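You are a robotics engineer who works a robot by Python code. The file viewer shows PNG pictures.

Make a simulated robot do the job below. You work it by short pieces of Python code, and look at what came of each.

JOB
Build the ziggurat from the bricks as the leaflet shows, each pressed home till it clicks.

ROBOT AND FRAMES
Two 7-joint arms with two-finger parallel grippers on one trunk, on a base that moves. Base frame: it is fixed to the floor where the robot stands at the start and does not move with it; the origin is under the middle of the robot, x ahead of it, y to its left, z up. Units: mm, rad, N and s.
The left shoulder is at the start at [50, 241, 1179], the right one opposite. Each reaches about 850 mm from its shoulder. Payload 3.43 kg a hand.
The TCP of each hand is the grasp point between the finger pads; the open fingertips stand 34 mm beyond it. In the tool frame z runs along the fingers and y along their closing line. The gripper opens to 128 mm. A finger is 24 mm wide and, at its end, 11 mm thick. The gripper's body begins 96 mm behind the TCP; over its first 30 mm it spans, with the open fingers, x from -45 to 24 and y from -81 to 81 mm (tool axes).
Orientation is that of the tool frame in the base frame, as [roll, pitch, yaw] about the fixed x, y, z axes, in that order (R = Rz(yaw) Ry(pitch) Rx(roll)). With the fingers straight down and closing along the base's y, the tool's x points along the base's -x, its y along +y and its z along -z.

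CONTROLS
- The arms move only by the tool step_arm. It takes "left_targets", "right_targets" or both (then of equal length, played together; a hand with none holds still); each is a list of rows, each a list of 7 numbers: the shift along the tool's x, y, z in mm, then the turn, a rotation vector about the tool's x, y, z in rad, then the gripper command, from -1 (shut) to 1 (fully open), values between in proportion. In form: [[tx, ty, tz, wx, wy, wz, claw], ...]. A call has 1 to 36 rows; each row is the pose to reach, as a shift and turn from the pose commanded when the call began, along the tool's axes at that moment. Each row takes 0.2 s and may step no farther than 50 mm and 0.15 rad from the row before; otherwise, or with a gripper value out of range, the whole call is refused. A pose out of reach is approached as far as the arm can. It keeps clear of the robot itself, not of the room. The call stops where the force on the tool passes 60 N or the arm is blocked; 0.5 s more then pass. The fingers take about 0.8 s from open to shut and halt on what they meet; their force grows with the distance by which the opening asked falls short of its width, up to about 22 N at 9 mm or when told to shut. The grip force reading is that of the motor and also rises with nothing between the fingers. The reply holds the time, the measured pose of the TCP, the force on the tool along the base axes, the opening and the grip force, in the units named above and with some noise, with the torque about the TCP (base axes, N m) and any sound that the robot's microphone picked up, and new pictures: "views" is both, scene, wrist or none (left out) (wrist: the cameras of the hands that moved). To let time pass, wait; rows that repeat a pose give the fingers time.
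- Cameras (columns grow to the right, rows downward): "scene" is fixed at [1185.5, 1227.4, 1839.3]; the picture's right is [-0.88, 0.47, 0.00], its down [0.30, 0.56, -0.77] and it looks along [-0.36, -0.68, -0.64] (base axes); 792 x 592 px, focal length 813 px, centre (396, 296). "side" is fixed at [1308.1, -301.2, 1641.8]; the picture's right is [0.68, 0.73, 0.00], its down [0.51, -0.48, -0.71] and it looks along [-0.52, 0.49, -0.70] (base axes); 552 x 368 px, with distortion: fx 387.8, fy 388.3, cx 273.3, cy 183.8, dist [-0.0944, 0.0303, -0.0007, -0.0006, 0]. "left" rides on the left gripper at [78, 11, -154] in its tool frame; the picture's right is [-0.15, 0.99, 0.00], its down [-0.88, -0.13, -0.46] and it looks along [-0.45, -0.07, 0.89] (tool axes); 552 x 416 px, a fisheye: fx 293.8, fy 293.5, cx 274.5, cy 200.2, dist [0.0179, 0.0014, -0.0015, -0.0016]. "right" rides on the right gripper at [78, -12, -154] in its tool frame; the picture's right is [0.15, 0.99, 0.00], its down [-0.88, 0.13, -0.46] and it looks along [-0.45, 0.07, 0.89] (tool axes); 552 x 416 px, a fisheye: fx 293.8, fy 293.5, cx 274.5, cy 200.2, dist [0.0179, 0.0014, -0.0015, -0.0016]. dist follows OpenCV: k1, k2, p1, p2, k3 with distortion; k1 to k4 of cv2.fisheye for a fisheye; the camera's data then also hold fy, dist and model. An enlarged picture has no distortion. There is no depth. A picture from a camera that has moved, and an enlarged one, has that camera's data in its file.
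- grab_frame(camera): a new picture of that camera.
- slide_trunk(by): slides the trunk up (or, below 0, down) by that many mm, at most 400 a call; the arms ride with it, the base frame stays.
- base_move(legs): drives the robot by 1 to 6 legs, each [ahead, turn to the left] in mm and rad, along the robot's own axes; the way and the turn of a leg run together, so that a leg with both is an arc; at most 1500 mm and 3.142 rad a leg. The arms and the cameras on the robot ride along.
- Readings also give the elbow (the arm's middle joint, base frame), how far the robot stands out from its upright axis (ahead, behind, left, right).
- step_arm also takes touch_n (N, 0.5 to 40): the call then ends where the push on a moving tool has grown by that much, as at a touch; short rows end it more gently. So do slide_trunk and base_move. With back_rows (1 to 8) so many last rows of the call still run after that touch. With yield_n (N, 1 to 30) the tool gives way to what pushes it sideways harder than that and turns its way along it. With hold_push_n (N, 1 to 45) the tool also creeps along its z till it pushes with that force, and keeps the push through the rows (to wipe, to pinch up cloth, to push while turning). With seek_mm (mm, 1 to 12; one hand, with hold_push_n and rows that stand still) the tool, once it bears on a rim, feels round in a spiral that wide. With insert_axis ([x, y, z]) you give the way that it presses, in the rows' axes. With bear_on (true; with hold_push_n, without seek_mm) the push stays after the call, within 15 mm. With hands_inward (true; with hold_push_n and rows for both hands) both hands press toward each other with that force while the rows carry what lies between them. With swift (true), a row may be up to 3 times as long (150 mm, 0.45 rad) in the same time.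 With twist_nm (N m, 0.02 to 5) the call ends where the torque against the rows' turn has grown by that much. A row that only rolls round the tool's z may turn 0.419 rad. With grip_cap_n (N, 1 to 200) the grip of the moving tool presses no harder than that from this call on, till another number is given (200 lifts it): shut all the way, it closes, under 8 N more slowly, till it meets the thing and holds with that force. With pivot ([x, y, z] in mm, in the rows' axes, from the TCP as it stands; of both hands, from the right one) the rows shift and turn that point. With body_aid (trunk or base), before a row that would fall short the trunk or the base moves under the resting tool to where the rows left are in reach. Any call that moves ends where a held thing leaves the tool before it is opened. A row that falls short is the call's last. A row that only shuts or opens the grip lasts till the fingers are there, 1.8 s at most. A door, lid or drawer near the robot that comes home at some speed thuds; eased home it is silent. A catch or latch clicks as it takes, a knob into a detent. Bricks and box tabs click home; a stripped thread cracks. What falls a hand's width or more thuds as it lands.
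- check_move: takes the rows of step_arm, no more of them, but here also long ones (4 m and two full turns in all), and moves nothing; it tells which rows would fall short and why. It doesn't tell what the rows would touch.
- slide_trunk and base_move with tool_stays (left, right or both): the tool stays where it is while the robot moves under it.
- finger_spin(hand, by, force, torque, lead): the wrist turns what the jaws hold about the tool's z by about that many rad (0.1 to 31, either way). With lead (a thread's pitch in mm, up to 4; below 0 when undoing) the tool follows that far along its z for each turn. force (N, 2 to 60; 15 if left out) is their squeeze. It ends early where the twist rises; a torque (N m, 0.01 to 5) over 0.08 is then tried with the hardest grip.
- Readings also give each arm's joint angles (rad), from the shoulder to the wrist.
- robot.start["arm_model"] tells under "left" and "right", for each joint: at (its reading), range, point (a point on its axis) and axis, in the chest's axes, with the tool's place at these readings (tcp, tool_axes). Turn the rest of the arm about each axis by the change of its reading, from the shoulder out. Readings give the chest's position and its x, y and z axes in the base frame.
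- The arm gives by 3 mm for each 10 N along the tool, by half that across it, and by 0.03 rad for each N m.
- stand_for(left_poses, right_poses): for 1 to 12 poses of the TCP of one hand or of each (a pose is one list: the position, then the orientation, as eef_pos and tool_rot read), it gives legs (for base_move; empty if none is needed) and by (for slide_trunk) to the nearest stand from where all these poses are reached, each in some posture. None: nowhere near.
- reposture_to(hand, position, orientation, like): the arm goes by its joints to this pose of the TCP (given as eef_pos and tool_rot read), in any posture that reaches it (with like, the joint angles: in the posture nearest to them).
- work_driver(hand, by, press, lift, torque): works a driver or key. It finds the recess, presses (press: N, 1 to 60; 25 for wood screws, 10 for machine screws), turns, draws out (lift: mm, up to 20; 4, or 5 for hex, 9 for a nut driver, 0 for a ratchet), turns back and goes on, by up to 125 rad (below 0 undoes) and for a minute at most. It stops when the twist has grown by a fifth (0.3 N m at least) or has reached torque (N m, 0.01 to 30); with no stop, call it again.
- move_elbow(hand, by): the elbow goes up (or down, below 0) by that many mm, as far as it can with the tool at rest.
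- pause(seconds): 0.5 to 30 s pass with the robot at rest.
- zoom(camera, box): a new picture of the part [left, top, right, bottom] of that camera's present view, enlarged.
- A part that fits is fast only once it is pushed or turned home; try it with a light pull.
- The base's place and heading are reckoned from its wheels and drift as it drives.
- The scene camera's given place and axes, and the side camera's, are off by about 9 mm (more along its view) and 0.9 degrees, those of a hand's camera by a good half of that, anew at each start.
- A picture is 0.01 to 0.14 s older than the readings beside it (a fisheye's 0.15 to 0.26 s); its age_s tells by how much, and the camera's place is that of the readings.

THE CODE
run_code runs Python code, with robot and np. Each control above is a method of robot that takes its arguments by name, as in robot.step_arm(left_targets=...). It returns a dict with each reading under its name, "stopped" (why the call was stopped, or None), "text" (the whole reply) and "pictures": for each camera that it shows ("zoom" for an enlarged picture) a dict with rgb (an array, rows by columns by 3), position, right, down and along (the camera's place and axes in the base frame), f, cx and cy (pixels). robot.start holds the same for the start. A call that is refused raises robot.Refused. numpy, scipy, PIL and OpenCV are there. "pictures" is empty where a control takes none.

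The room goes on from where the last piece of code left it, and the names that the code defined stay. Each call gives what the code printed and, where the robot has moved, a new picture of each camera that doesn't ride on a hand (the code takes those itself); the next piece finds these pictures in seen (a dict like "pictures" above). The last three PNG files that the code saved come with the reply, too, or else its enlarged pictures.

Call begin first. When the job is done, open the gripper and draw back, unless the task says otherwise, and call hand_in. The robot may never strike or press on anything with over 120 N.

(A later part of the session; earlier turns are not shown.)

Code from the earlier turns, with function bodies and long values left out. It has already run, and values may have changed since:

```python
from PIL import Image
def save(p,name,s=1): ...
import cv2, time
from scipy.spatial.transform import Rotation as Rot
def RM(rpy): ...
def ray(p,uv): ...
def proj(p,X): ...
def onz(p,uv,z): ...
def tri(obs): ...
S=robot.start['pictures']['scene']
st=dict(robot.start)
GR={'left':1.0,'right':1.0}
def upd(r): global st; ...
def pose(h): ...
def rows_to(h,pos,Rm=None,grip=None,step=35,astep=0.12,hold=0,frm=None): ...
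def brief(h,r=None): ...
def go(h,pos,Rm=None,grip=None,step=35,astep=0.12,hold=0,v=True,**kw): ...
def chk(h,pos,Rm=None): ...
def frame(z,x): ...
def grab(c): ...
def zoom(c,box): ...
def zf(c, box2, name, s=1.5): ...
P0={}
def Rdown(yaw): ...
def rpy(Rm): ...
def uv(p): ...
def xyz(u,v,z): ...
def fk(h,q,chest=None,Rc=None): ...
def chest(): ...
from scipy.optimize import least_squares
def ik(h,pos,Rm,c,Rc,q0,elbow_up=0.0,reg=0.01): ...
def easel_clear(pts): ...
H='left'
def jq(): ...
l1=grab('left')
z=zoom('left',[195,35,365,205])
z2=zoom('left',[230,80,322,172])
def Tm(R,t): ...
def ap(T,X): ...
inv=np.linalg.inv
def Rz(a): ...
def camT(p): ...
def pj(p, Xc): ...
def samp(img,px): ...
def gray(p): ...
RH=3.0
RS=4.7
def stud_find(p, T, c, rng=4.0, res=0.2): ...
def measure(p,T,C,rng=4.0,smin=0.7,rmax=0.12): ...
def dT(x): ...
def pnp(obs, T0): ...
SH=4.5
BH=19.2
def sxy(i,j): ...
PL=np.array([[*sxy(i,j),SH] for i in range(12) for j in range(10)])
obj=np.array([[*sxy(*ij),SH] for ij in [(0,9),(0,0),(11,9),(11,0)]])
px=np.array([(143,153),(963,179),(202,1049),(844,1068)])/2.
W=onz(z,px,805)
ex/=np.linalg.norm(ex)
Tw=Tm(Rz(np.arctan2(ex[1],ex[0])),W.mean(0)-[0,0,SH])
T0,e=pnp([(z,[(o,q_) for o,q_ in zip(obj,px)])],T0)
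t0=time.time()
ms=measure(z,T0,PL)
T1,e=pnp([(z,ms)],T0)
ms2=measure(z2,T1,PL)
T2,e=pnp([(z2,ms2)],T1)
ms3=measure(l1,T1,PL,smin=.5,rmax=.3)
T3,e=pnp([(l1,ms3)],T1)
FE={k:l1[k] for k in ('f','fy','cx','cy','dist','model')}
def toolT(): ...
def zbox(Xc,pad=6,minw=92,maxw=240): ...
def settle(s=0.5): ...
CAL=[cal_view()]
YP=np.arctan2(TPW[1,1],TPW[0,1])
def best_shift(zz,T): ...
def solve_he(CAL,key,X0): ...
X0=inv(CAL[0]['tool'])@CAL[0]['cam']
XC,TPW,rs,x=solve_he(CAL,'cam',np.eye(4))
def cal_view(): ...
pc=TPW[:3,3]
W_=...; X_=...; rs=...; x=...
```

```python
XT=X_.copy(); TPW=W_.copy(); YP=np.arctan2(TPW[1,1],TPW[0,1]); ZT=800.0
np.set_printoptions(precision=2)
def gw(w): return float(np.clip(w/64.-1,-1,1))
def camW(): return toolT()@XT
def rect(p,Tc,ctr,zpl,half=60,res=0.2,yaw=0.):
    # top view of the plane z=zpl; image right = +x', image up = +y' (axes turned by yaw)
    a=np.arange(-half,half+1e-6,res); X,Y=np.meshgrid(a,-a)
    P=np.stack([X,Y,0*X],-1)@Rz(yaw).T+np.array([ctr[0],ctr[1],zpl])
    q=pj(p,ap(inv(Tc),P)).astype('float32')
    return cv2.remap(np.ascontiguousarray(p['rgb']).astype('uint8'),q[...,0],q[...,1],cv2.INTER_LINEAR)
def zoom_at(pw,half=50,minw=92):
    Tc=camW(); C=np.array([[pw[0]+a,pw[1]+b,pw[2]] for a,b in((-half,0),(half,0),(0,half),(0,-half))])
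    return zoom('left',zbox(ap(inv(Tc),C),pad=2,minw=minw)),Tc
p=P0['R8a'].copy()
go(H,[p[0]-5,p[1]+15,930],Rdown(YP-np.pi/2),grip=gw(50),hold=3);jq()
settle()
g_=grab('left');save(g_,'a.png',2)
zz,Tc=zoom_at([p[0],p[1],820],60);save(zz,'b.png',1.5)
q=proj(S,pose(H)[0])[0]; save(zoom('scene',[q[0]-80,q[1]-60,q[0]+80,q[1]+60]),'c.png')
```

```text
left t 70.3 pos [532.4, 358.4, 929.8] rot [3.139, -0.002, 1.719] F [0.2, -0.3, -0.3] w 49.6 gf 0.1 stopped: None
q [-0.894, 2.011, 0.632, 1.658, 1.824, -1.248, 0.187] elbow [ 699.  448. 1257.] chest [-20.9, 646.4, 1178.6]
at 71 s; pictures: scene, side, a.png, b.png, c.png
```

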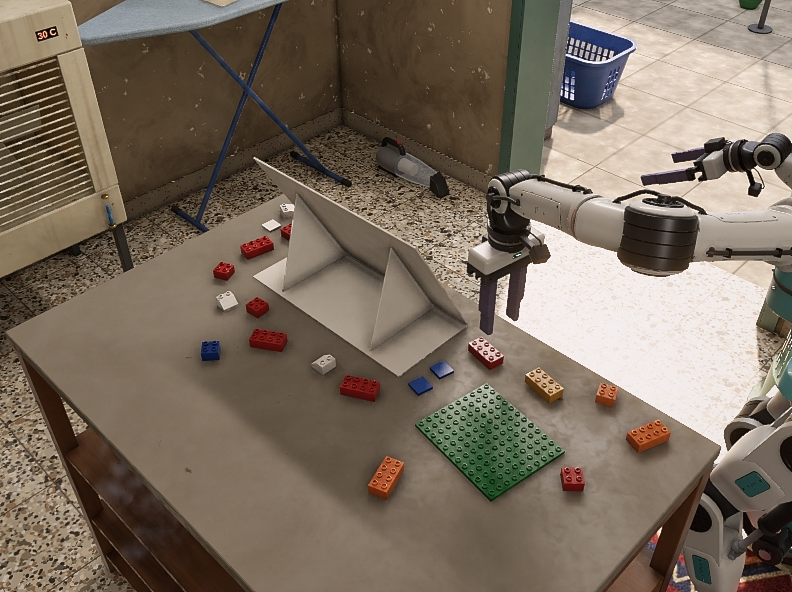

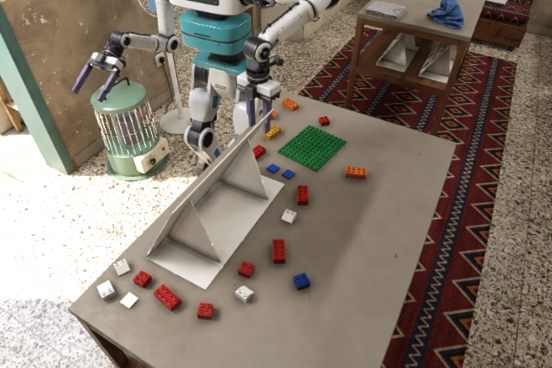

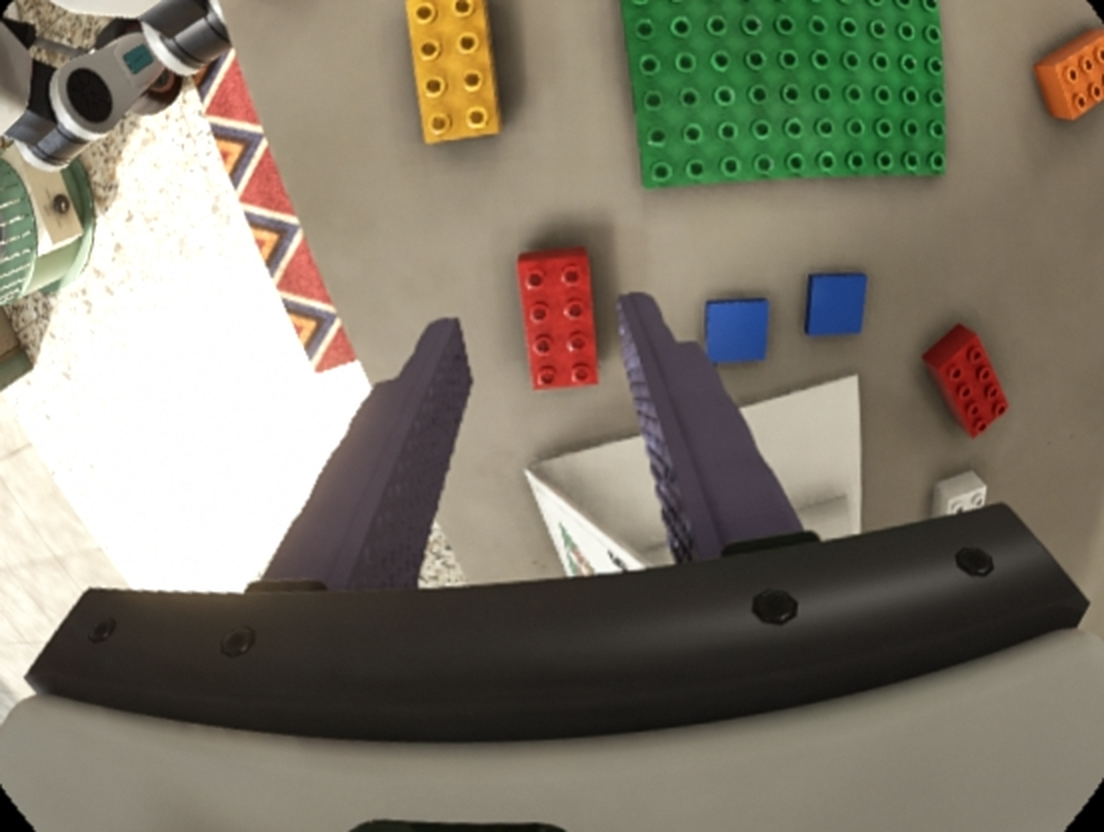

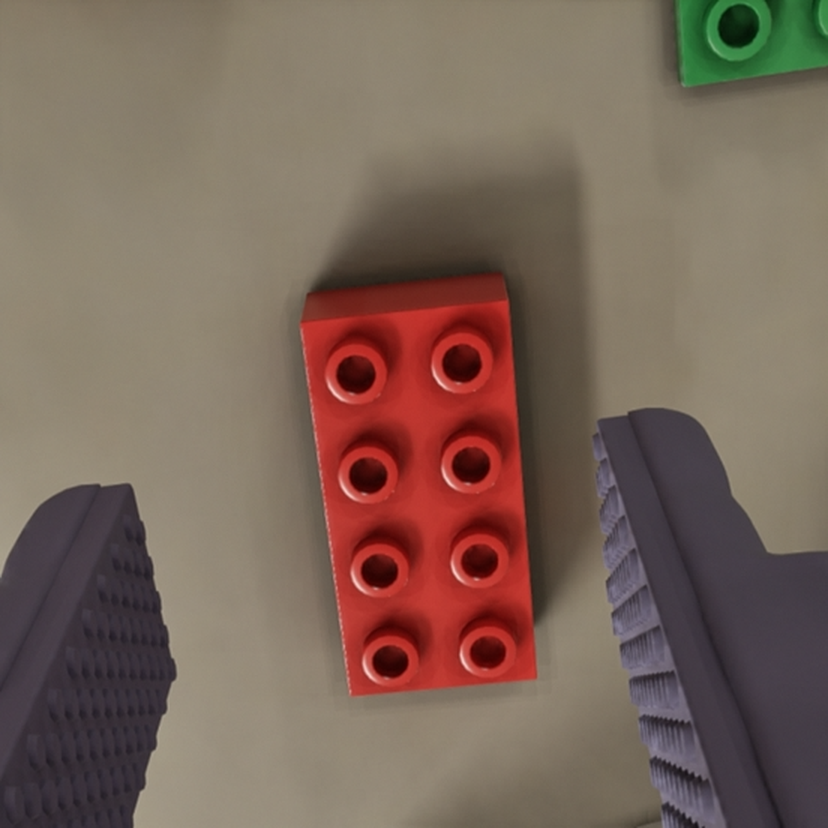

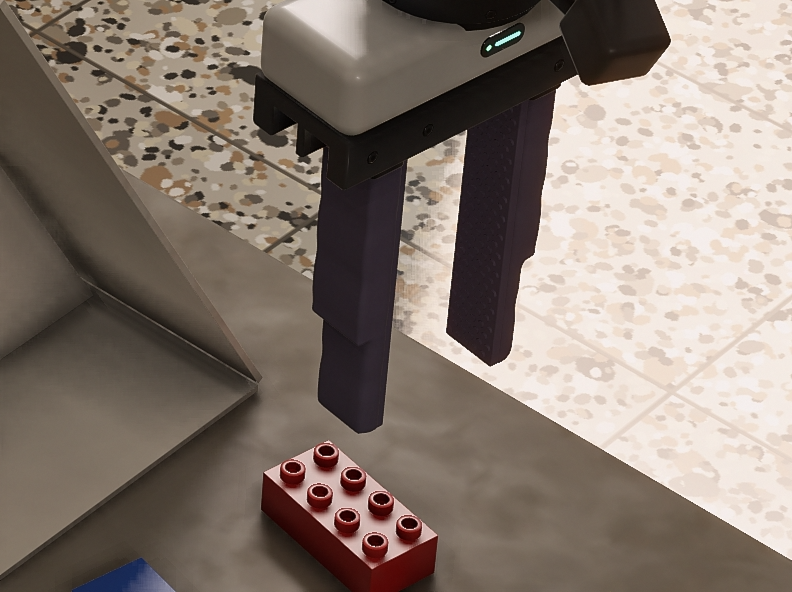

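```python
# part frames: origin at the middle of the underside; x = long axis (2x4) or the uphill direction (slopes)
def grid(nx,ny): return np.array([[(i-(nx-1)/2)*16,(j-(ny-1)/2)*16,BH+SH] for i in range(nx) for j in range(ny)])
TILEH=6.4
KIND={'8':dict(L=64,W=32,h=BH,studs=grid(4,2),sym=np.pi),'4':dict(L=32,W=32,h=BH,studs=grid(2,2),sym=np.pi/2),
      'S':dict(L=32,W=32,h=BH,studs=grid(2,2)[2:],sym=2*np.pi),'SL':dict(L=48,W=32,h=BH,studs=grid(3,2)[4:],sym=2*np.pi),
      'T':dict(L=32,W=32,h=TILEH,studs=np.zeros((0,3)),sym=np.pi/2)}
def kind(n): return 'SL' if n=='SL' else 'S' if n[0]=='S' else 'T' if n[0]=='T' else n[1]
LIP=5.0
def edges(k):
    K=KIND[k];a=K['L']/2-.1;b=K['W']/2-.1;h=K['h']
    if k in('S','SL'): prof=[(-a,0),(a,0),(a,h),(a-15.9,h),(-a,LIP)]
    else: prof=[(-a,0),(a,0),(a,h),(-a,h)]
    E=[]
    for i,(x,z_) in enumerate(prof):
        x2,z2=prof[(i+1)%len(prof)]
        E+=[((x,-b,z_),(x,b,z_)),((x,-b,z_),(x2,-b,z2)),((x,b,z_),(x2,b,z2))]
    return np.array(E,float)
def draw(p,items,name,s=1.5,fingers=None,lines=()):
    im=cv2.resize(np.ascontiguousarray(p['rgb']).astype('uint8'),None,fx=s,fy=s,interpolation=cv2.INTER_CUBIC)
    def pl(X,col):
        q=(pj(p,X)+0.5)*s-0.5; cv2.polylines(im,[np.round(q*16).astype(np.int32)],False,col,1,cv2.LINE_AA,4)
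    th=np.linspace(0,2*np.pi,25); circ=np.stack([np.cos(th),np.sin(th),0*th],1)
    for k,T,col in items:
        if k=='P':
            for c in PL: pl(ap(T,c+RH*circ),col)
            continue
        for e in edges(k): pl(ap(T,np.linspace(*e,6)),col)
        for c in KIND[k]['studs']: pl(ap(T,c+RH*circ),col)
    if fingers:
        for sg in(-1,1): pl(ap(inv(XT),np.array([[12,sg*fingers/2,10],[12,sg*fingers/2,34],[-12,sg*fingers/2,34],[-12,sg*fingers/2,10]])),(255,255,0))
    for X,col in lines: pl(X,col)
    Image.fromarray(im).save(name); return im
def holemap(p,Tc,ctr,zpl,half,res=0.25):
    im=rect(p,Tc,ctr,zpl,half,res).astype('float32'); g=np.log(im.max(2)*.5+im.mean(2)*.5+15)
    k=int((RS-0.3)/res); b=np.arange(-k,k+1)*res; r=np.hypot(*np.meshgrid(b,b))
    cc=cv2.matchTemplate(g,np.clip((r-RH)/0.5,-.5,.5).astype('float32'),cv2.TM_CCOEFF_NORMED,mask=(r<RS-.4).astype('float32'))
    cc[~np.isfinite(cc)]=0; cc=np.clip(cc,-1,1)
    from scipy.ndimage import maximum_filter
    iy,ix=np.where((cc==maximum_filter(cc,25))&(cc>0.68))
    return np.stack([ctr[0]-half+(ix+k)*res,ctr[1]+half-(iy+k)*res],1),cc[iy,ix],im
def fit_planar(p,Tc,ms,Tw,freez=False):
    O=np.array([m[0] for m in ms]);Q=np.array([m[1] for m in ms])
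    def mk(x): return Tm(Rz(x[2])@Tw[:3,:3],Tw[:3,3]+[x[0],x[1],x[3] if freez else 0])
    def res(x):
        Xc=ap(inv(Tc)@mk(x),O); return ((pj(p,Xc)-Q)*Xc[:,2:]/p['f']).ravel()
    s=least_squares(res,np.zeros(4 if freez else 3),loss='soft_l1',f_scale=.1,x_scale=[1,1,.02,1][:4 if freez else 3])
    return mk(s.x),np.sqrt(np.mean(s.fun**2))
def yawof(T): return np.arctan2(T[1,0],T[0,0])
def find_part(n,guess,pic=None,Tc=None,name='b.png',rng=25):
    k=kind(n);K=KIND[k]
    if pic is None: pic,Tc=zoom_at([guess[0],guess[1],ZT+20],K['L']/2+rng)
    Hs,sc,im=holemap(pic,Tc,guess,ZT+BH+SH,K['L']/2+rng+8)
    Sd=K['studs'][:,:2]; cands=[]
    for a in range(len(Hs)):
        for b in range(len(Hs)):
            d=Hs[b]-Hs[a]
            if abs(np.linalg.norm(d)-16)<1.3:
                yaw=np.arctan2(d[1],d[0])-np.pi/2; R2=Rz(yaw)[:2,:2]
                for s0 in Sd[::2]:
                    t=Hs[a]-R2@s0; Dm=np.linalg.norm((Sd@R2.T+t)[:,None]-Hs[None],axis=2)
                    score=np.sum(Dm.min(1)<2.0)-np.linalg.norm(t-guess[:2])/100
                    if k in('S','SL'):
                        pts=np.array([[x,y,LIP+(BH-LIP)*(x+K['L']/2)/(K['L']-16)] for x in np.linspace(-K['L']/2+2,K['L']/2-19,4) for y in(-10,0,10)])
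                        score+=np.nanmean(samp(gray(pic),pj(pic,ap(inv(Tc)@Tm(Rz(yaw),[*t,ZT]),pts))))/100
                    cands.append((score,yaw,t))
    score,yaw,t=max(cands,key=lambda c:c[0]); Tw=Tm(Rz(yaw),[*t,ZT])
    ms=measure(pic,inv(Tc)@Tw,K['studs'],rng=2.0,smin=.65,rmax=.2); Tw,e=fit_planar(pic,Tc,ms,Tw)
    Tz,ez=fit_planar(pic,Tc,ms,Tw,True)
    print(n,'studs',len(ms),'/',len(Sd),'pos',Tw[:3,3],'uv',uv(Tw[:3,3])[:2],'yaw',round(yawof(Tw),4),'rms',round(e,3),'| free z',round(Tz[2,3],2),round(ez,3))
    if name: draw(pic,[(k,inv(Tc)@Tw,(0,255,255))],name,fingers=st['left_gripper_width'])
    return Tw
Tb=find_part('R8a',P0['R8a'],zz,Tc)
```

```text
R8a studs 8 / 8 pos [539.1  335.54 800.  ] uv [617.13 149.54] yaw -1.4604 rms 0.021 | free z 799.63 0.007
at 71 s; pictures: b.png
```

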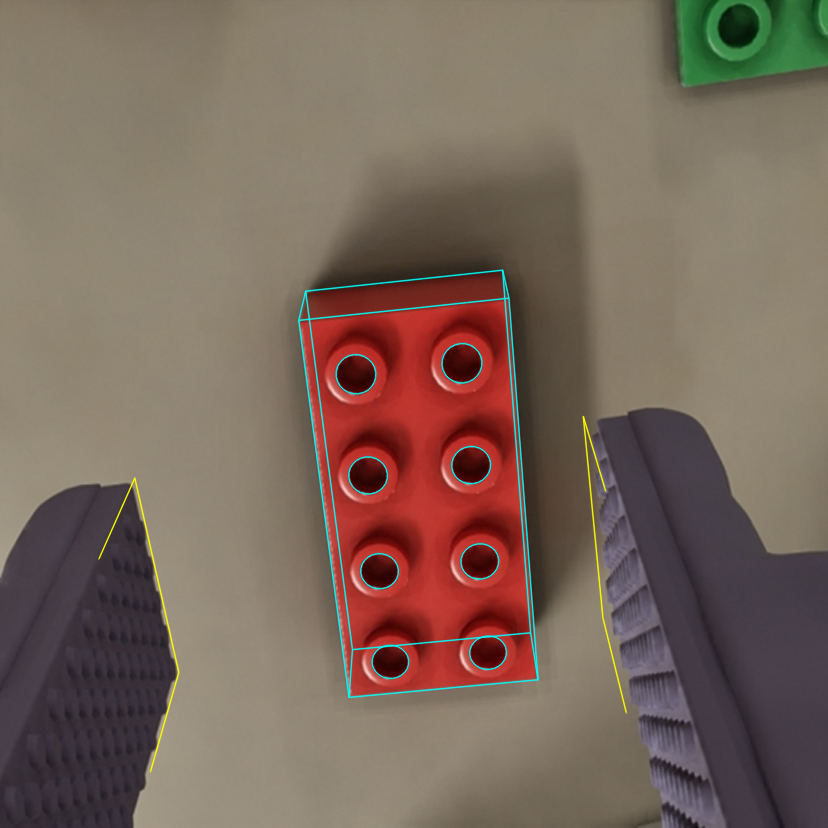

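```python
def rel(Tgoal,Tnow=None,grip=None,step=20,hold=1,**kw):
    # move by the difference between two tool poses (any common frame)
    if Tnow is None: Tnow=toolT()
    rows=rows_to(H,Tgoal[:3,3],Tgoal[:3,:3],grip,step,0.1,hold,frm=(Tnow[:3,3],Tnow[:3,:3]))
    r=upd(robot.step_arm(left_targets=rows,**kw))
    if grip is not None: GR[H]=grip
    if r['stopped']: brief(H,r)
    return r
def sound(r):
    for l in r['text'].split('\n'):
        if not any(l.startswith(s) for s in('left_','right_','t:','trunk','robot x','stands','chest')): print('   >>',l)
def setgrip(g,n=2,**kw):
    r=upd(robot.step_arm(left_targets=[[0,0,0,0,0,0,float(g)]]*n,**kw)); GR[H]=g; sound(r); return r
def graspT(Tw,ang,tip=8.0,off=(0,0)):
    # ang: look direction of the camera relative to the part's x axis; off: grasp point in the part's frame
    return Tm(Rdown(yawof(Tw)+ang),ap(Tw,[off[0],off[1],tip+34]))
def up(T,d): T=T.copy();T[2,3]+=d;return T
def near_ang(Tw,angs):
    cur=np.arctan2(-pose(H)[1][1,0],-pose(H)[1][0,0])
    return min(angs,key=lambda a:abs((yawof(Tw)+a-cur+np.pi)%(2*np.pi)-np.pi))
ang=near_ang(Tb,[0,np.pi]);print(ang)
G=graspT(Tb,ang); rel(up(G,25),step=30); settle(); brief(H)
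Tb=find_part('R8a',Tb[:3,3],rng=8); G=graspT(Tb,ang); print('err',(inv(toolT())@up(G,25))[:3,3])
r=rel(G,step=5,touch_n=6); brief(H)
r=setgrip(-1,3); brief(H)
Tb2=find_part('R8a',Tb[:3,3],rng=8,name='c.png'); print(inv(toolT())@Tb2)
```

```text
0
left t 72.4 pos [540.9, 333.6, 866.4] rot [3.139, 0.005, 1.679] F [0.9, 0.0, 0.0] w 49.6 gf 0.0 stopped: None
Traceback (most recent call last):
  File "code28", line 24, in <module>
    Tb=find_part('R8a',Tb[:3,3],rng=8); G=graspT(Tb,ang); print('err',(inv(toolT())@up(G,25))[:3,3])
  File "code27", line 67, in find_part
    score,yaw,t=max(cands,key=lambda c:c[0]); Tw=Tm(Rz(yaw),[*t,ZT])
                ~~~^^^^^^^^^^^^^^^^^^^^^^^^^
ValueError: max() iterable argument is empty
at 72 s; pictures: scene, side, 143_zoom.png
```

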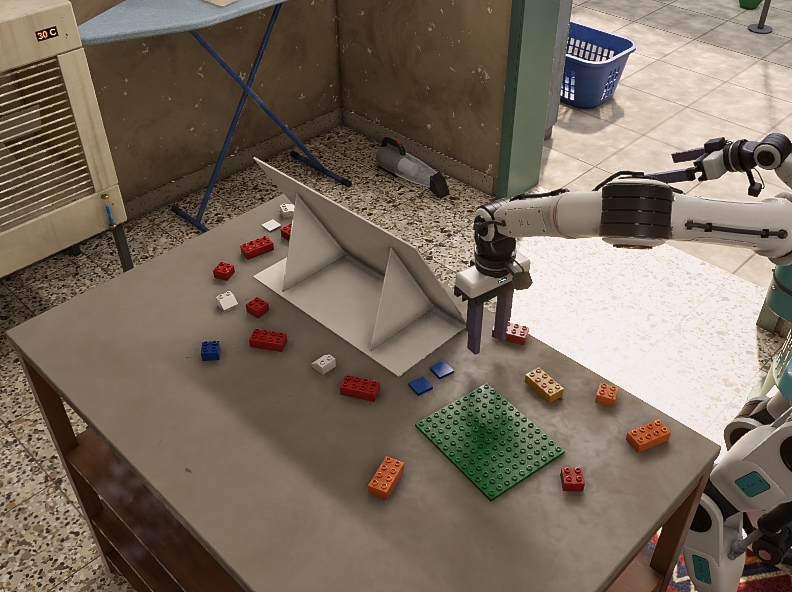

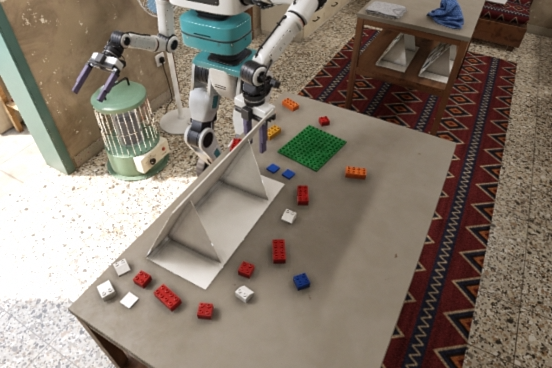

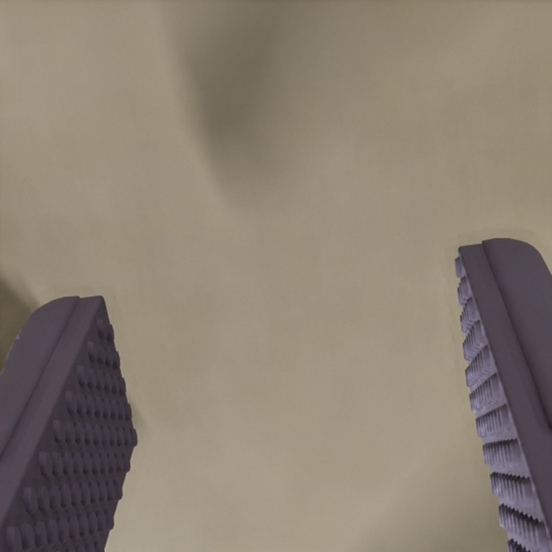

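```python
jq(); print(st['text'])
g_=grab('left');save(g_,'a.png',2)
save(zoom('scene',[420,270,600,405]),'b.png')
print(onz(S,(515,333),820),uv(onz(S,(515,333),820)),onz(S,(486,349),820))
print(rows_to(H,up(G,25)[:3,3],G[:3,:3],None,30,0.1,1,frm=(np.array([532.4,358.4,929.8]),RM([3.139,-0.002,1.719]))))
```

```text
q [-1.038, 2.173, 0.51, 1.529, 1.944, -1.0, 0.084] elbow [ 673.  403. 1256.] chest [-20.9, 646.3, 1178.4]
t: 72.4
left_eef_pos: [540.9, 333.6, 866.4]
left_tool_rot: [3.139, 0.005, 1.679]
left_force: [0.9, 0.0, 0.0]
left_mean force: [0.03, -0.26, 0.34]
left_torque: [0.0, 0.0, 0.0]
left_gripper_width: 49.6
left_gripper_force: 0.0
left_joint angles: [-1.038, 2.173, 0.51, 1.529, 1.944, -1.0, 0.084]
left_elbow: [513.0, 593.6, 1256.3]
right_eef_pos: [-127.7, 74.1, 879.6]
right_tool_rot: [-3.141, 1.045, 1.891]
right_force: [0.1, -0.2, -0.5]
right_mean force: [0.21, 0.22, 0.08]
right_torque: [-0.05, 0.0, -0.02]
right_gripper_width: 128.0
right_gripper_force: 0.0
right_joint angles: [-0.122, 0.171, 0.045, 2.187, 0.127, -1.019, 0.072]
right_elbow: [-291.2, 522.9, 874.7]
trunk travel left (down, up): [-350.0, 51.0]
robot x, y, heading: [-21.6, 645.4, -1.251]
stands out: [545.0, 280.0, 559.0, 361.0]
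chest position: [-20.9, 646.3, 1178.4]
chest axes: [[0.3117, -0.9502, 0.0], [0.9502, 0.3117, 0.0], [0.0, 0.0, 1.0]]
[[462.03 332.97 820.  ]] [[543.14 171.28 820.  ]] [[533.56 344.47 820.  ]]
[[-7.906959876767185, 1.0295034825461058, 20.920300713690295, 0.0008514960224442952, -0.0006829441716412117, 0.012617472560676787, -0.21875], [-15.81391975353437, 2.0590069650922116, 41.84060142738059, 0.0017029920448885904, -0.0013658883432824233, 0.025234945121353575, -0.21875], [-23.720879630301553, 3.0885104476383174, 62.760902141070886, 0.0025544880673328855, -0.002048832514923635, 0.03785241768203036, -0.21875], [-23.720879630301553, 3.0885104476383174, 62.760902141070886, 0.0025544880673328855, -0.002048832514923635, 0.03785241768203036, -0.21875]]
at 72 s; pictures: a.png, b.png
```

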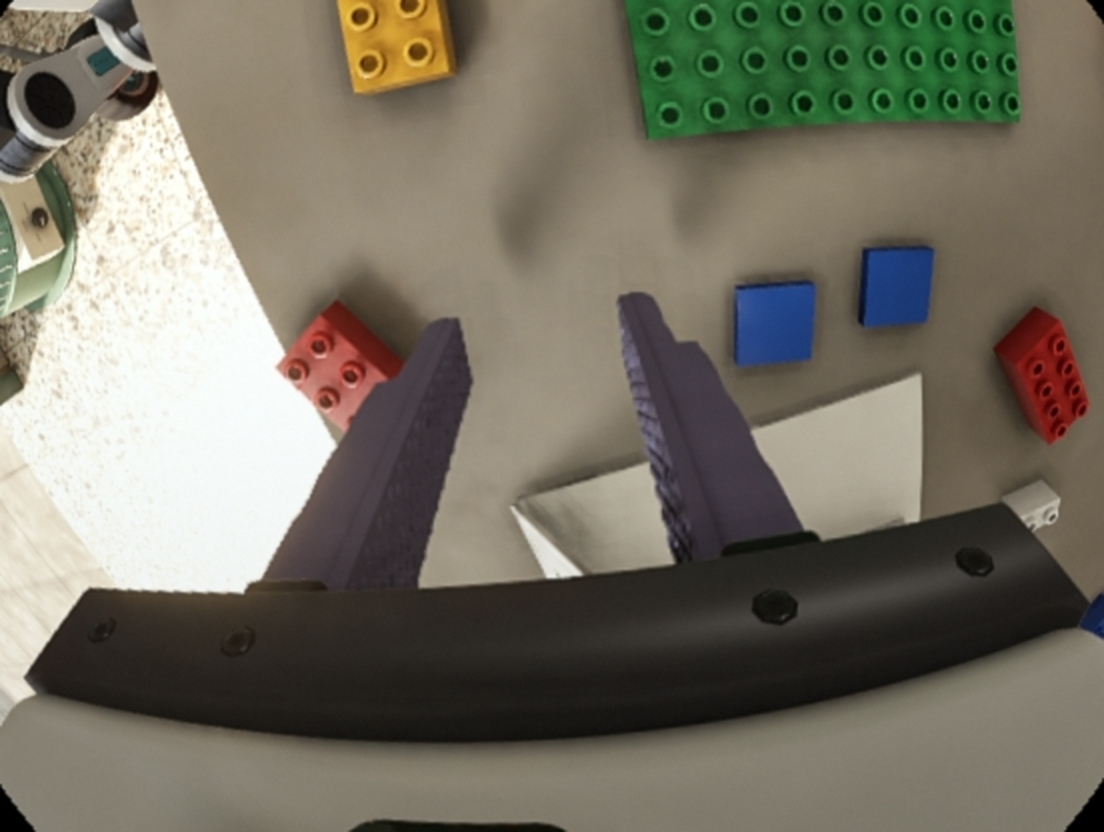

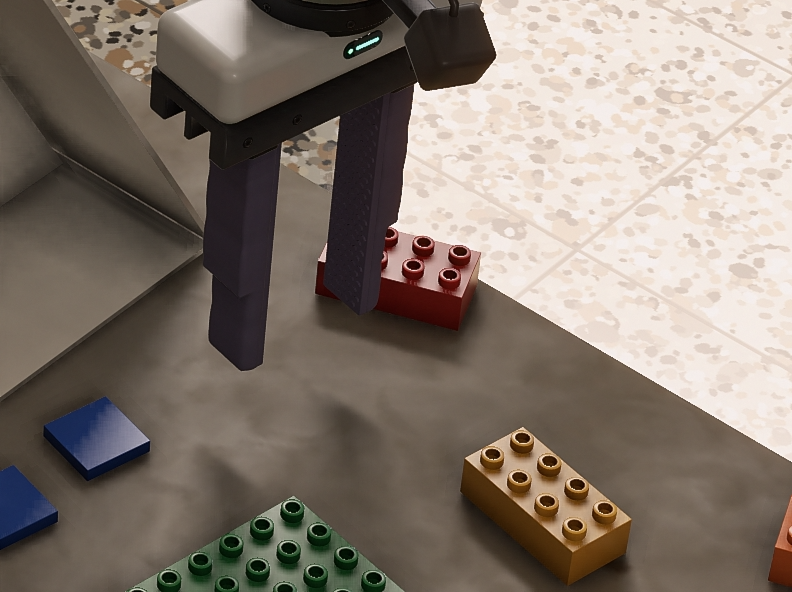

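```python
def smooth_rows(Tgoal,Tnow,grip,vmax,wmax=0.11):
    d=Tnow[:3,:3].T@(Tgoal[:3,3]-Tnow[:3,3]); w=Rot.from_matrix(Tnow[:3,:3].T@Tgoal[:3,:3]).as_rotvec()
    n=int(max(2,np.ceil(1.57*np.linalg.norm(d)/vmax),np.ceil(1.57*np.linalg.norm(w)/wmax)))
    s=(1-np.cos(np.pi*np.arange(1,n+1)/n))/2
    return d,w,s
def mv(Tgoal,vmax=20,grip=None,Tnow=None,wmax=0.11,**kw):
    if Tnow is None: Tnow=toolT()
    g=GR[H] if grip is None else grip
    d,w,s=smooth_rows(Tgoal,Tnow,g,vmax,wmax)
    s=np.r_[s,1.0]; Tp=np.eye(4)
    for i in range(0,len(s),36):
        rows=[]
        for a in s[i:i+36]:
            E=inv(Tp)@Tm(Rot.from_rotvec(w*a).as_matrix(),d*a)
            rows.append([*map(float,E[:3,3]),*map(float,Rot.from_matrix(E[:3,:3]).as_rotvec()),float(g)])
        r=upd(robot.step_arm(left_targets=rows,**kw)); GR[H]=g; sound(r)
        if r['stopped']: brief(H,r); return r
        Tp=Tm(Rot.from_rotvec(w*a).as_matrix(),d*a)
    return r
mv(up(toolT(),70),15)
guess=xyz(545,160,810)
mv(Tm(Rdown(YP-np.pi/2+0.6),[guess[0],guess[1],935]),15); settle(); brief(H); jq()
Tb=find_part('R8a',guess); save(grab('left'),'a.png',1.5)
```

```text
>> left joints allow a turn about the tool's z of: [3.142, -3.142]
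   >> left joints allow a turn about the tool's z of: [4.014, -2.269]
left t 77.2 pos [466.3, 322.2, 934.6] rot [-3.136, -0.002, 2.313] F [0.0, -0.6, 0.1] w 49.6 gf 0.1 stopped: None
q [-0.815, 2.274, 0.464, 1.726, 2.018, -1.065, 0.901] elbow [ 653.  404. 1309.] chest [-21.0, 646.3, 1178.4]
R8a studs 8 / 8 pos [466.35 308.23 800.  ] uv [539.49 146.42] yaw -0.8786 rms 0.082 | free z 798.45 0.003
at 77 s; pictures: scene, side, b.png, a.png
```

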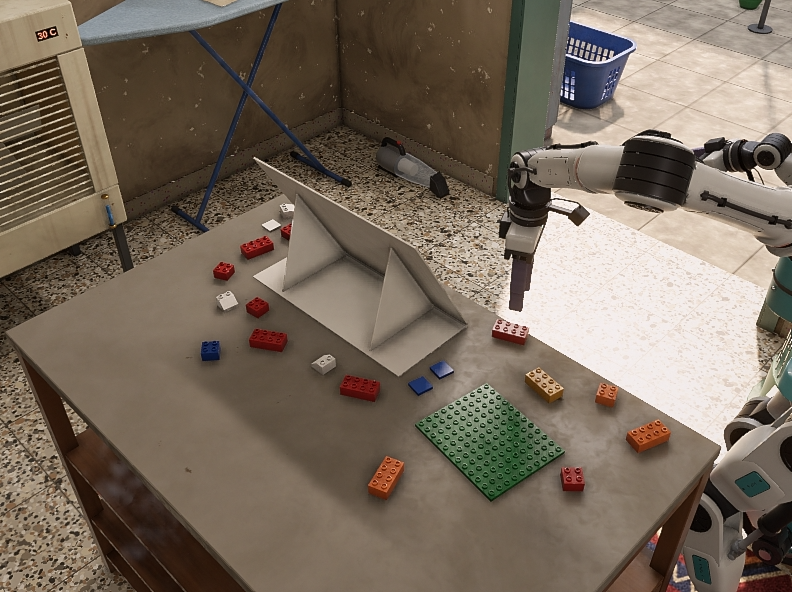

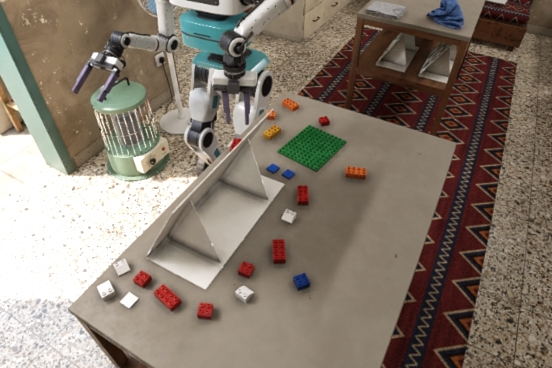

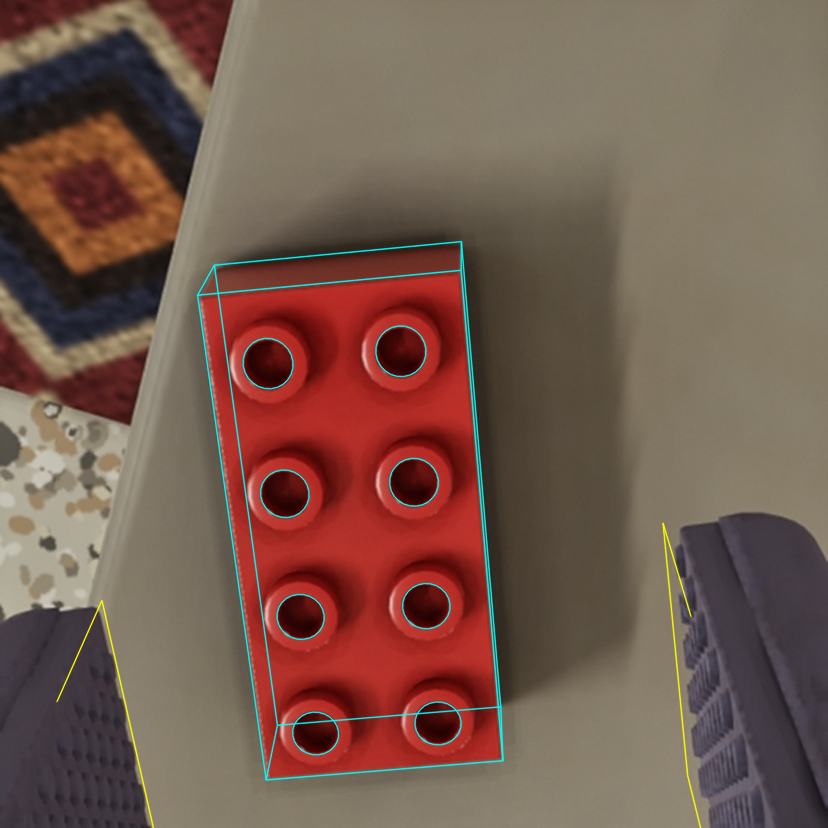

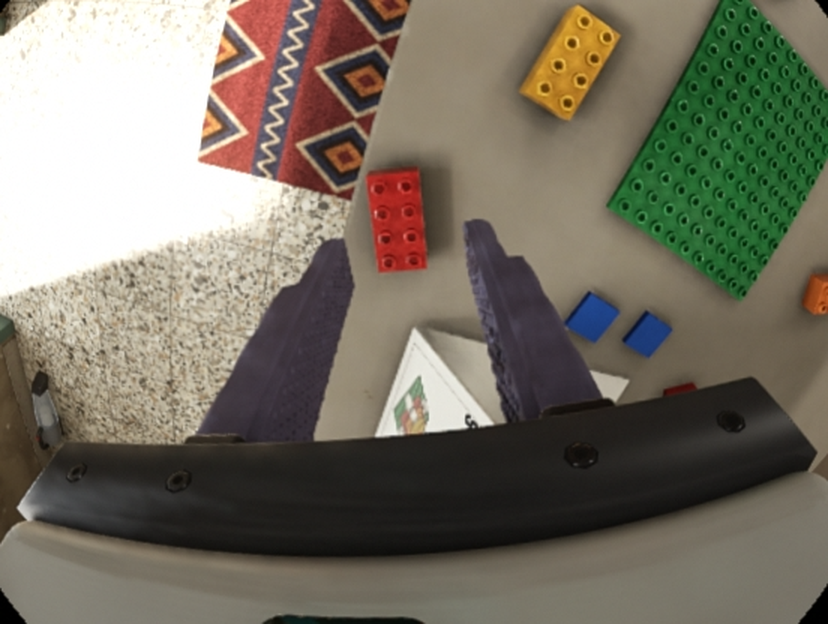

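```python
def sound(r):
    for l in r['text'].split('\n'):
        if not any(l.startswith(s) for s in('left_','right_','t:','trunk','robot x','stands','chest','left joints allow')): print('   >>',l)
ang=near_ang(Tb,[0,np.pi]);G=graspT(Tb,ang)
mv(up(G,55),8); settle(); brief(H)
Tb=find_part('R8a',Tb[:3,3],rng=12); G=graspT(Tb,ang); print('err',(inv(toolT())@up(G,55))[:3,3])
mv(up(G,22),5,touch_n=5); settle(); brief(H)
Tb=find_part('R8a',Tb[:3,3],rng=12); G=graspT(Tb,ang); print('err',(inv(toolT())@up(G,22))[:3,3])
mv(G,4,touch_n=5); settle(); brief(H); jq()
Tb=find_part('R8a',Tb[:3,3],rng=12); print(inv(toolT())@Tb)
```

```text
left t 79.6 pos [466.3, 309.5, 898.5] rot [3.138, -0.003, 2.268] F [0.1, -0.7, -0.4] w 49.6 gf 0.1 stopped: None
R8a studs 8 / 8 pos [467.25 308.39 800.  ] uv [540.39 146.29] yaw -0.8797 rms 0.032 | free z 800.51 0.005
err [-1.46  0.01  1.5 ]
left t 82.7 pos [468.5, 308.1, 863.7] rot [-3.137, 0.0, 2.26] F [-0.7, 0.1, 0.5] w 49.6 gf 0.0 stopped: None
R8a studs 8 / 8 pos [468.06 308.42 800.  ] uv [541.17 146.06] yaw 2.2622 rms 0.047 | free z 800.49 0.031
err [ 0.52 -0.14 -0.3 ]
   >> stopped in row 21 (left hand): the force on the tool changed by as much as was asked; the commanded pose now lies on the row's line, as far along as the tool got
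left t 87.5 pos [466.9, 307.4, 858.3] rot [-3.139, 0.001, 1.042] F [0.6, -0.1, -0.3] w 49.6 gf 0.0 stopped: stopped in row 21 (left hand): the force on the tool changed by as much as was asked; the commanded pose now lies on the row's line, as far along as the tool got
left t 88.0 pos [466.9, 307.3, 858.3] rot [-3.139, 0.001, 1.042] F [0.0, 0.2, 0.2] w 49.6 gf 0.0 stopped: None
q [-1.096, 2.302, 0.571, 1.627, 1.915, -0.951, -0.328] elbow [ 648.  372. 1266.] chest [-21.8, 645.4, 1179.2]
R8a studs 7 / 8 pos [465.03 306.05 800.  ] uv [537.55 144.76] yaw 2.0259 rms 0.056 | free z 800.72 0.022
[[ 0.55 -0.83 -0.   -1.97]
 [-0.83 -0.55 -0.   -0.83]
 [ 0.    0.   -1.   58.3 ]
 [ 0.    0.    0.    1.  ]]
at 88 s; pictures: scene, side, b.png
```

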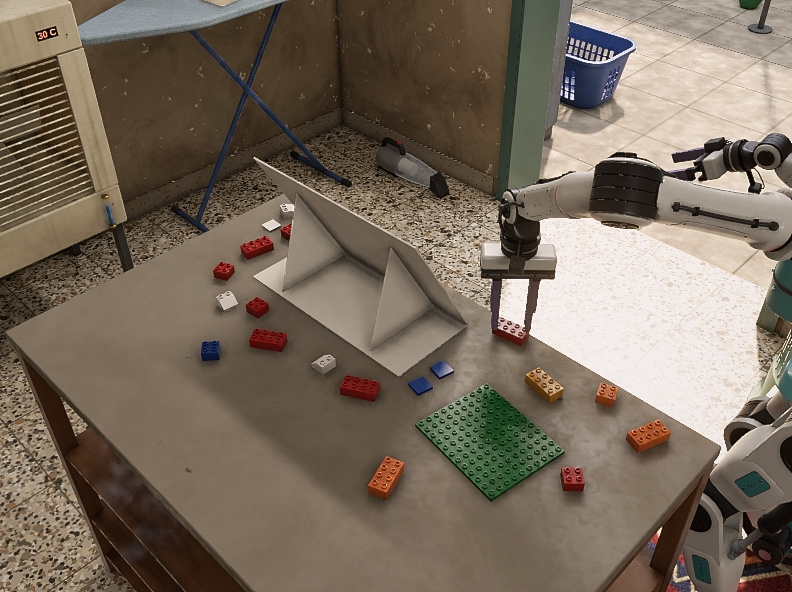

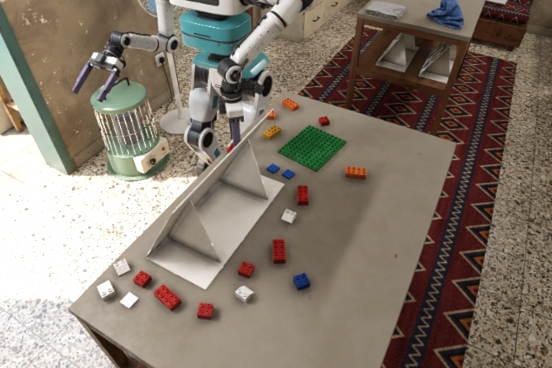

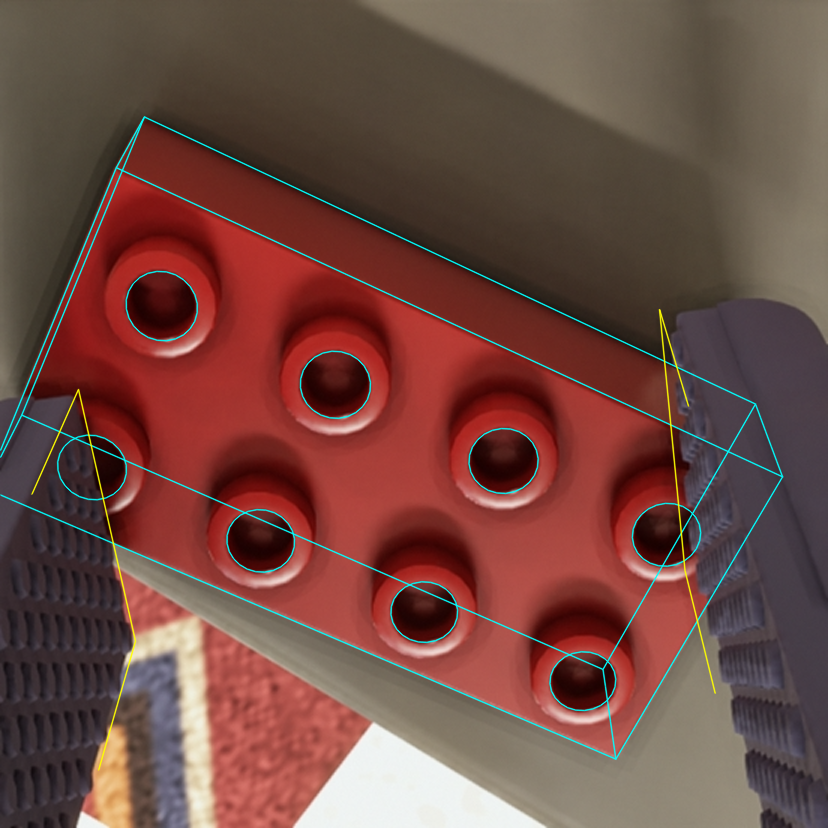

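```python
def wrap(a): return (a+np.pi)%(2*np.pi)-np.pi
def snap(Tw,yaw,k):
    s=KIND[k]['sym']; n=np.round(wrap(yaw-yawof(Tw))/s); return Tw@Tm(Rz(n*s),[0,0,0])
def refind(n,Tprev,name='b.png',rng=12):
    T=snap(find_part(n,Tprev[:3,3],rng=rng,name=name),yawof(Tprev),kind(n))
    d=np.linalg.norm(T[:2,3]-Tprev[:2,3]);a=abs(wrap(yawof(T)-yawof(Tprev)))
    assert d<6 and a<0.08,('part moved',d,a)
    return T
def lookyaw(T=None):
    T=toolT() if T is None else T
    return np.arctan2(-T[1,0],-T[0,0])
def down(G,vmax=4,touch=5,lat=4.0):
    E=inv(toolT())@G; a=np.linalg.norm(Rot.from_matrix(E[:3,:3]).as_rotvec())
    assert a<0.06 and np.linalg.norm(E[:2,3])<lat,('not aligned',E[:3,3],a)
    r=mv(G,vmax,touch_n=touch); assert not r['stopped'],'touched'
    return r
mv(up(toolT(),40),5); settle()
Tb=refind('R8a',Tb)
ang=near_ang(Tb,[0,np.pi]);G=graspT(Tb,ang)
mv(up(G,55),8); settle(); brief(H)
Tb=refind('R8a',Tb); G=graspT(Tb,ang)
down(up(G,22),5); settle()
Tb=refind('R8a',Tb); G=graspT(Tb,ang)
down(G); settle(); brief(H); jq()
Tb=refind('R8a',Tb); print(inv(toolT())@Tb)
```

```text
R8a studs 8 / 8 pos [464.5  305.45 800.  ] uv [536.86 144.36] yaw -1.1156 rms 0.056 | free z 799.12 0.009
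left t 95.3 pos [464.9, 306.5, 898.3] rot [-3.14, 0.001, 2.022] F [-0.4, -0.8, 0.2] w 49.6 gf 0.2 stopped: None
R8a studs 8 / 8 pos [464.87 307.18 800.  ] uv [537.76 145.89] yaw -1.1153 rms 0.015 | free z 799.83 0.011
R8a studs 8 / 8 pos [465.14 306.62 800.  ] uv [537.83 145.27] yaw 2.0261 rms 0.028 | free z 799.92 0.027
left t 101.1 pos [465.6, 306.5, 840.8] rot [-3.141, 0.003, 2.031] F [0.1, 0.2, -0.9] w 49.6 gf 0.1 stopped: None
q [-1.087, 2.377, 0.464, 1.618, 1.99, -0.846, 0.639] elbow [ 632.  356. 1270.] chest [-21.8, 645.4, 1179.2]
R8a studs 8 / 8 pos [465.84 306.29 800.  ] uv [538.4  144.74] yaw 2.0262 rms 0.043 | free z 799.67 0.033
[[ 1.    0.   -0.   -0.18]
 [ 0.   -1.   -0.    0.15]
 [-0.    0.   -1.   40.8 ]
 [ 0.    0.    0.    1.  ]]
at 101 s; pictures: scene, side, b.png
```

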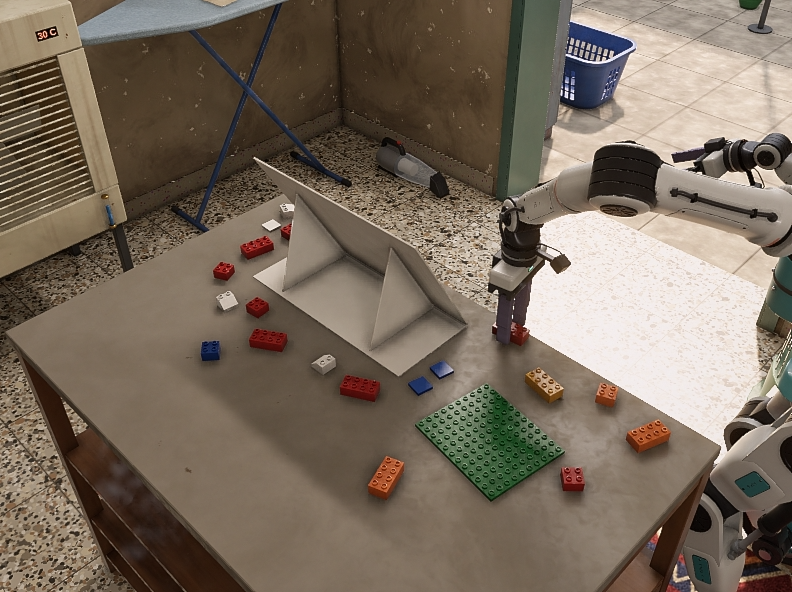

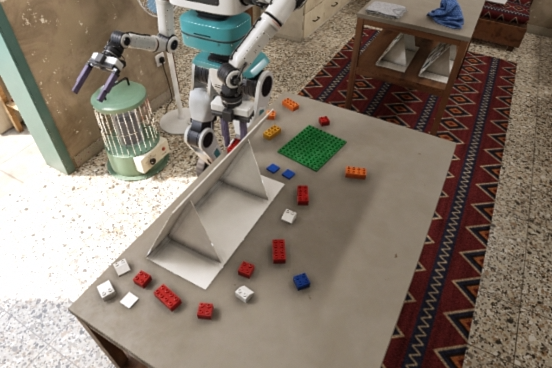

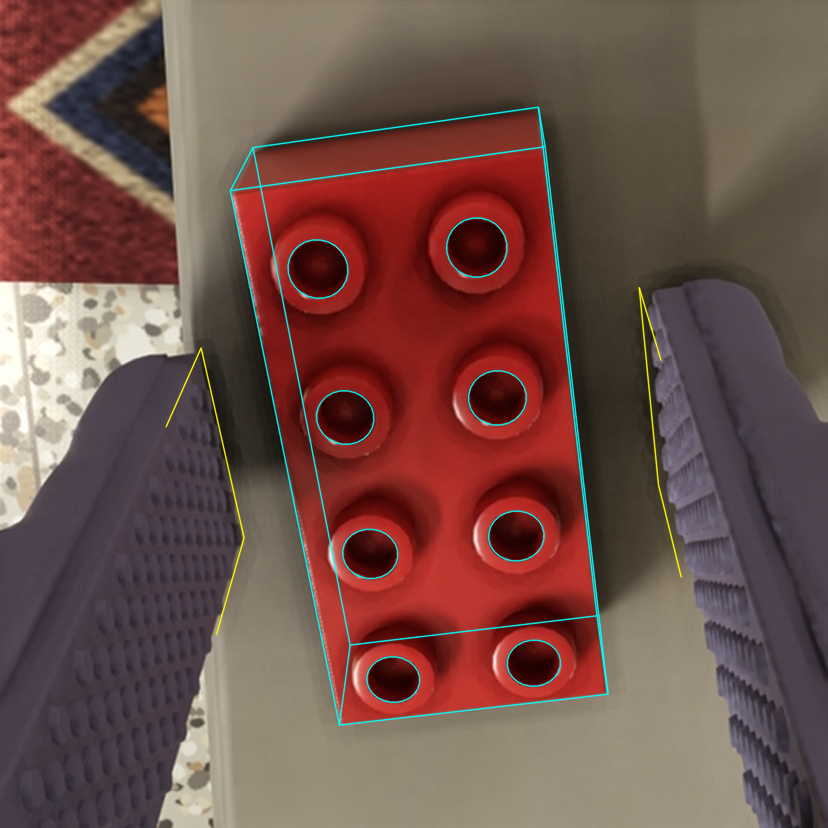

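```python
def close_on(w):
    rows=[[0,0,0,0,0,0,gw(x)] for x in (w+8,w+4,w+1,w-2,w-6,w-12)]+[[0,0,0,0,0,0,-1.]]*2
    r=upd(robot.step_arm(left_targets=rows)); GR[H]=-1.; sound(r); brief(H); return r
def inhand(n,Th,name='c.png',full=True):
    # Th: part in the tool frame (guess) -> refined
    k=kind(n);K=KIND[k];T=inv(XT)@Th
    pic=zoom('left',zbox(ap(T,edges(k).reshape(-1,3)),pad=3))
    ms=measure(pic,T,K['studs'],rng=2.5,smin=.65,rmax=.2)
    F=np.diag([1,-1,-1,1.]); Tp,e=fit_planar(pic,F@XT,ms,F@Th,True); Tp=F@Tp
    s='inhand %d studs pos %s yaw %.4f rms %.3f'%(len(ms),Tp[:3,3],yawof(Tp),e)
    if len(ms)>=4:
        T6,e6=pnp([(pic,ms)],inv(XT)@Tp); T6=XT@T6
        s+=' | 6dof pos %s tilt %s rms %.3f'%(T6[:3,3],np.round(T6[:2,2],4).tolist(),e6)
        if full: Tp=T6
    print(s)
    if name: draw(pic,[(k,inv(XT)@Tp,(0,255,255))],name)
    return Tp
Th=inv(toolT())@Tb
close_on(32); Th=inhand('R8a',Th)
mv(up(toolT(),70),10); settle(); brief(H); Th=inhand('R8a',Th)
```

```text
left t 103.6 pos [465.7, 306.4, 840.9] rot [-3.141, 0.003, 2.031] F [0.4, 1.0, 1.0] w 30.6 gf 21.5 stopped: None
inhand 8 studs pos [-0.27  0.54 41.11] yaw 0.0041 rms 0.044 | 6dof pos [-0.73  0.41 41.68] tilt [0.007, 0.0029] rms 0.035
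left t 106.6 pos [465.0, 307.0, 910.5] rot [-3.141, 0.003, 2.031] F [0.1, -0.1, -0.2] w 30.6 gf 21.2 stopped: None
inhand 8 studs pos [-0.74  0.38 41.79] yaw 0.0036 rms 0.039 | 6dof pos [-0.7   0.38 41.73] tilt [0.006, 0.0028] rms 0.039
at 107 s; pictures: scene, side, c.png
```

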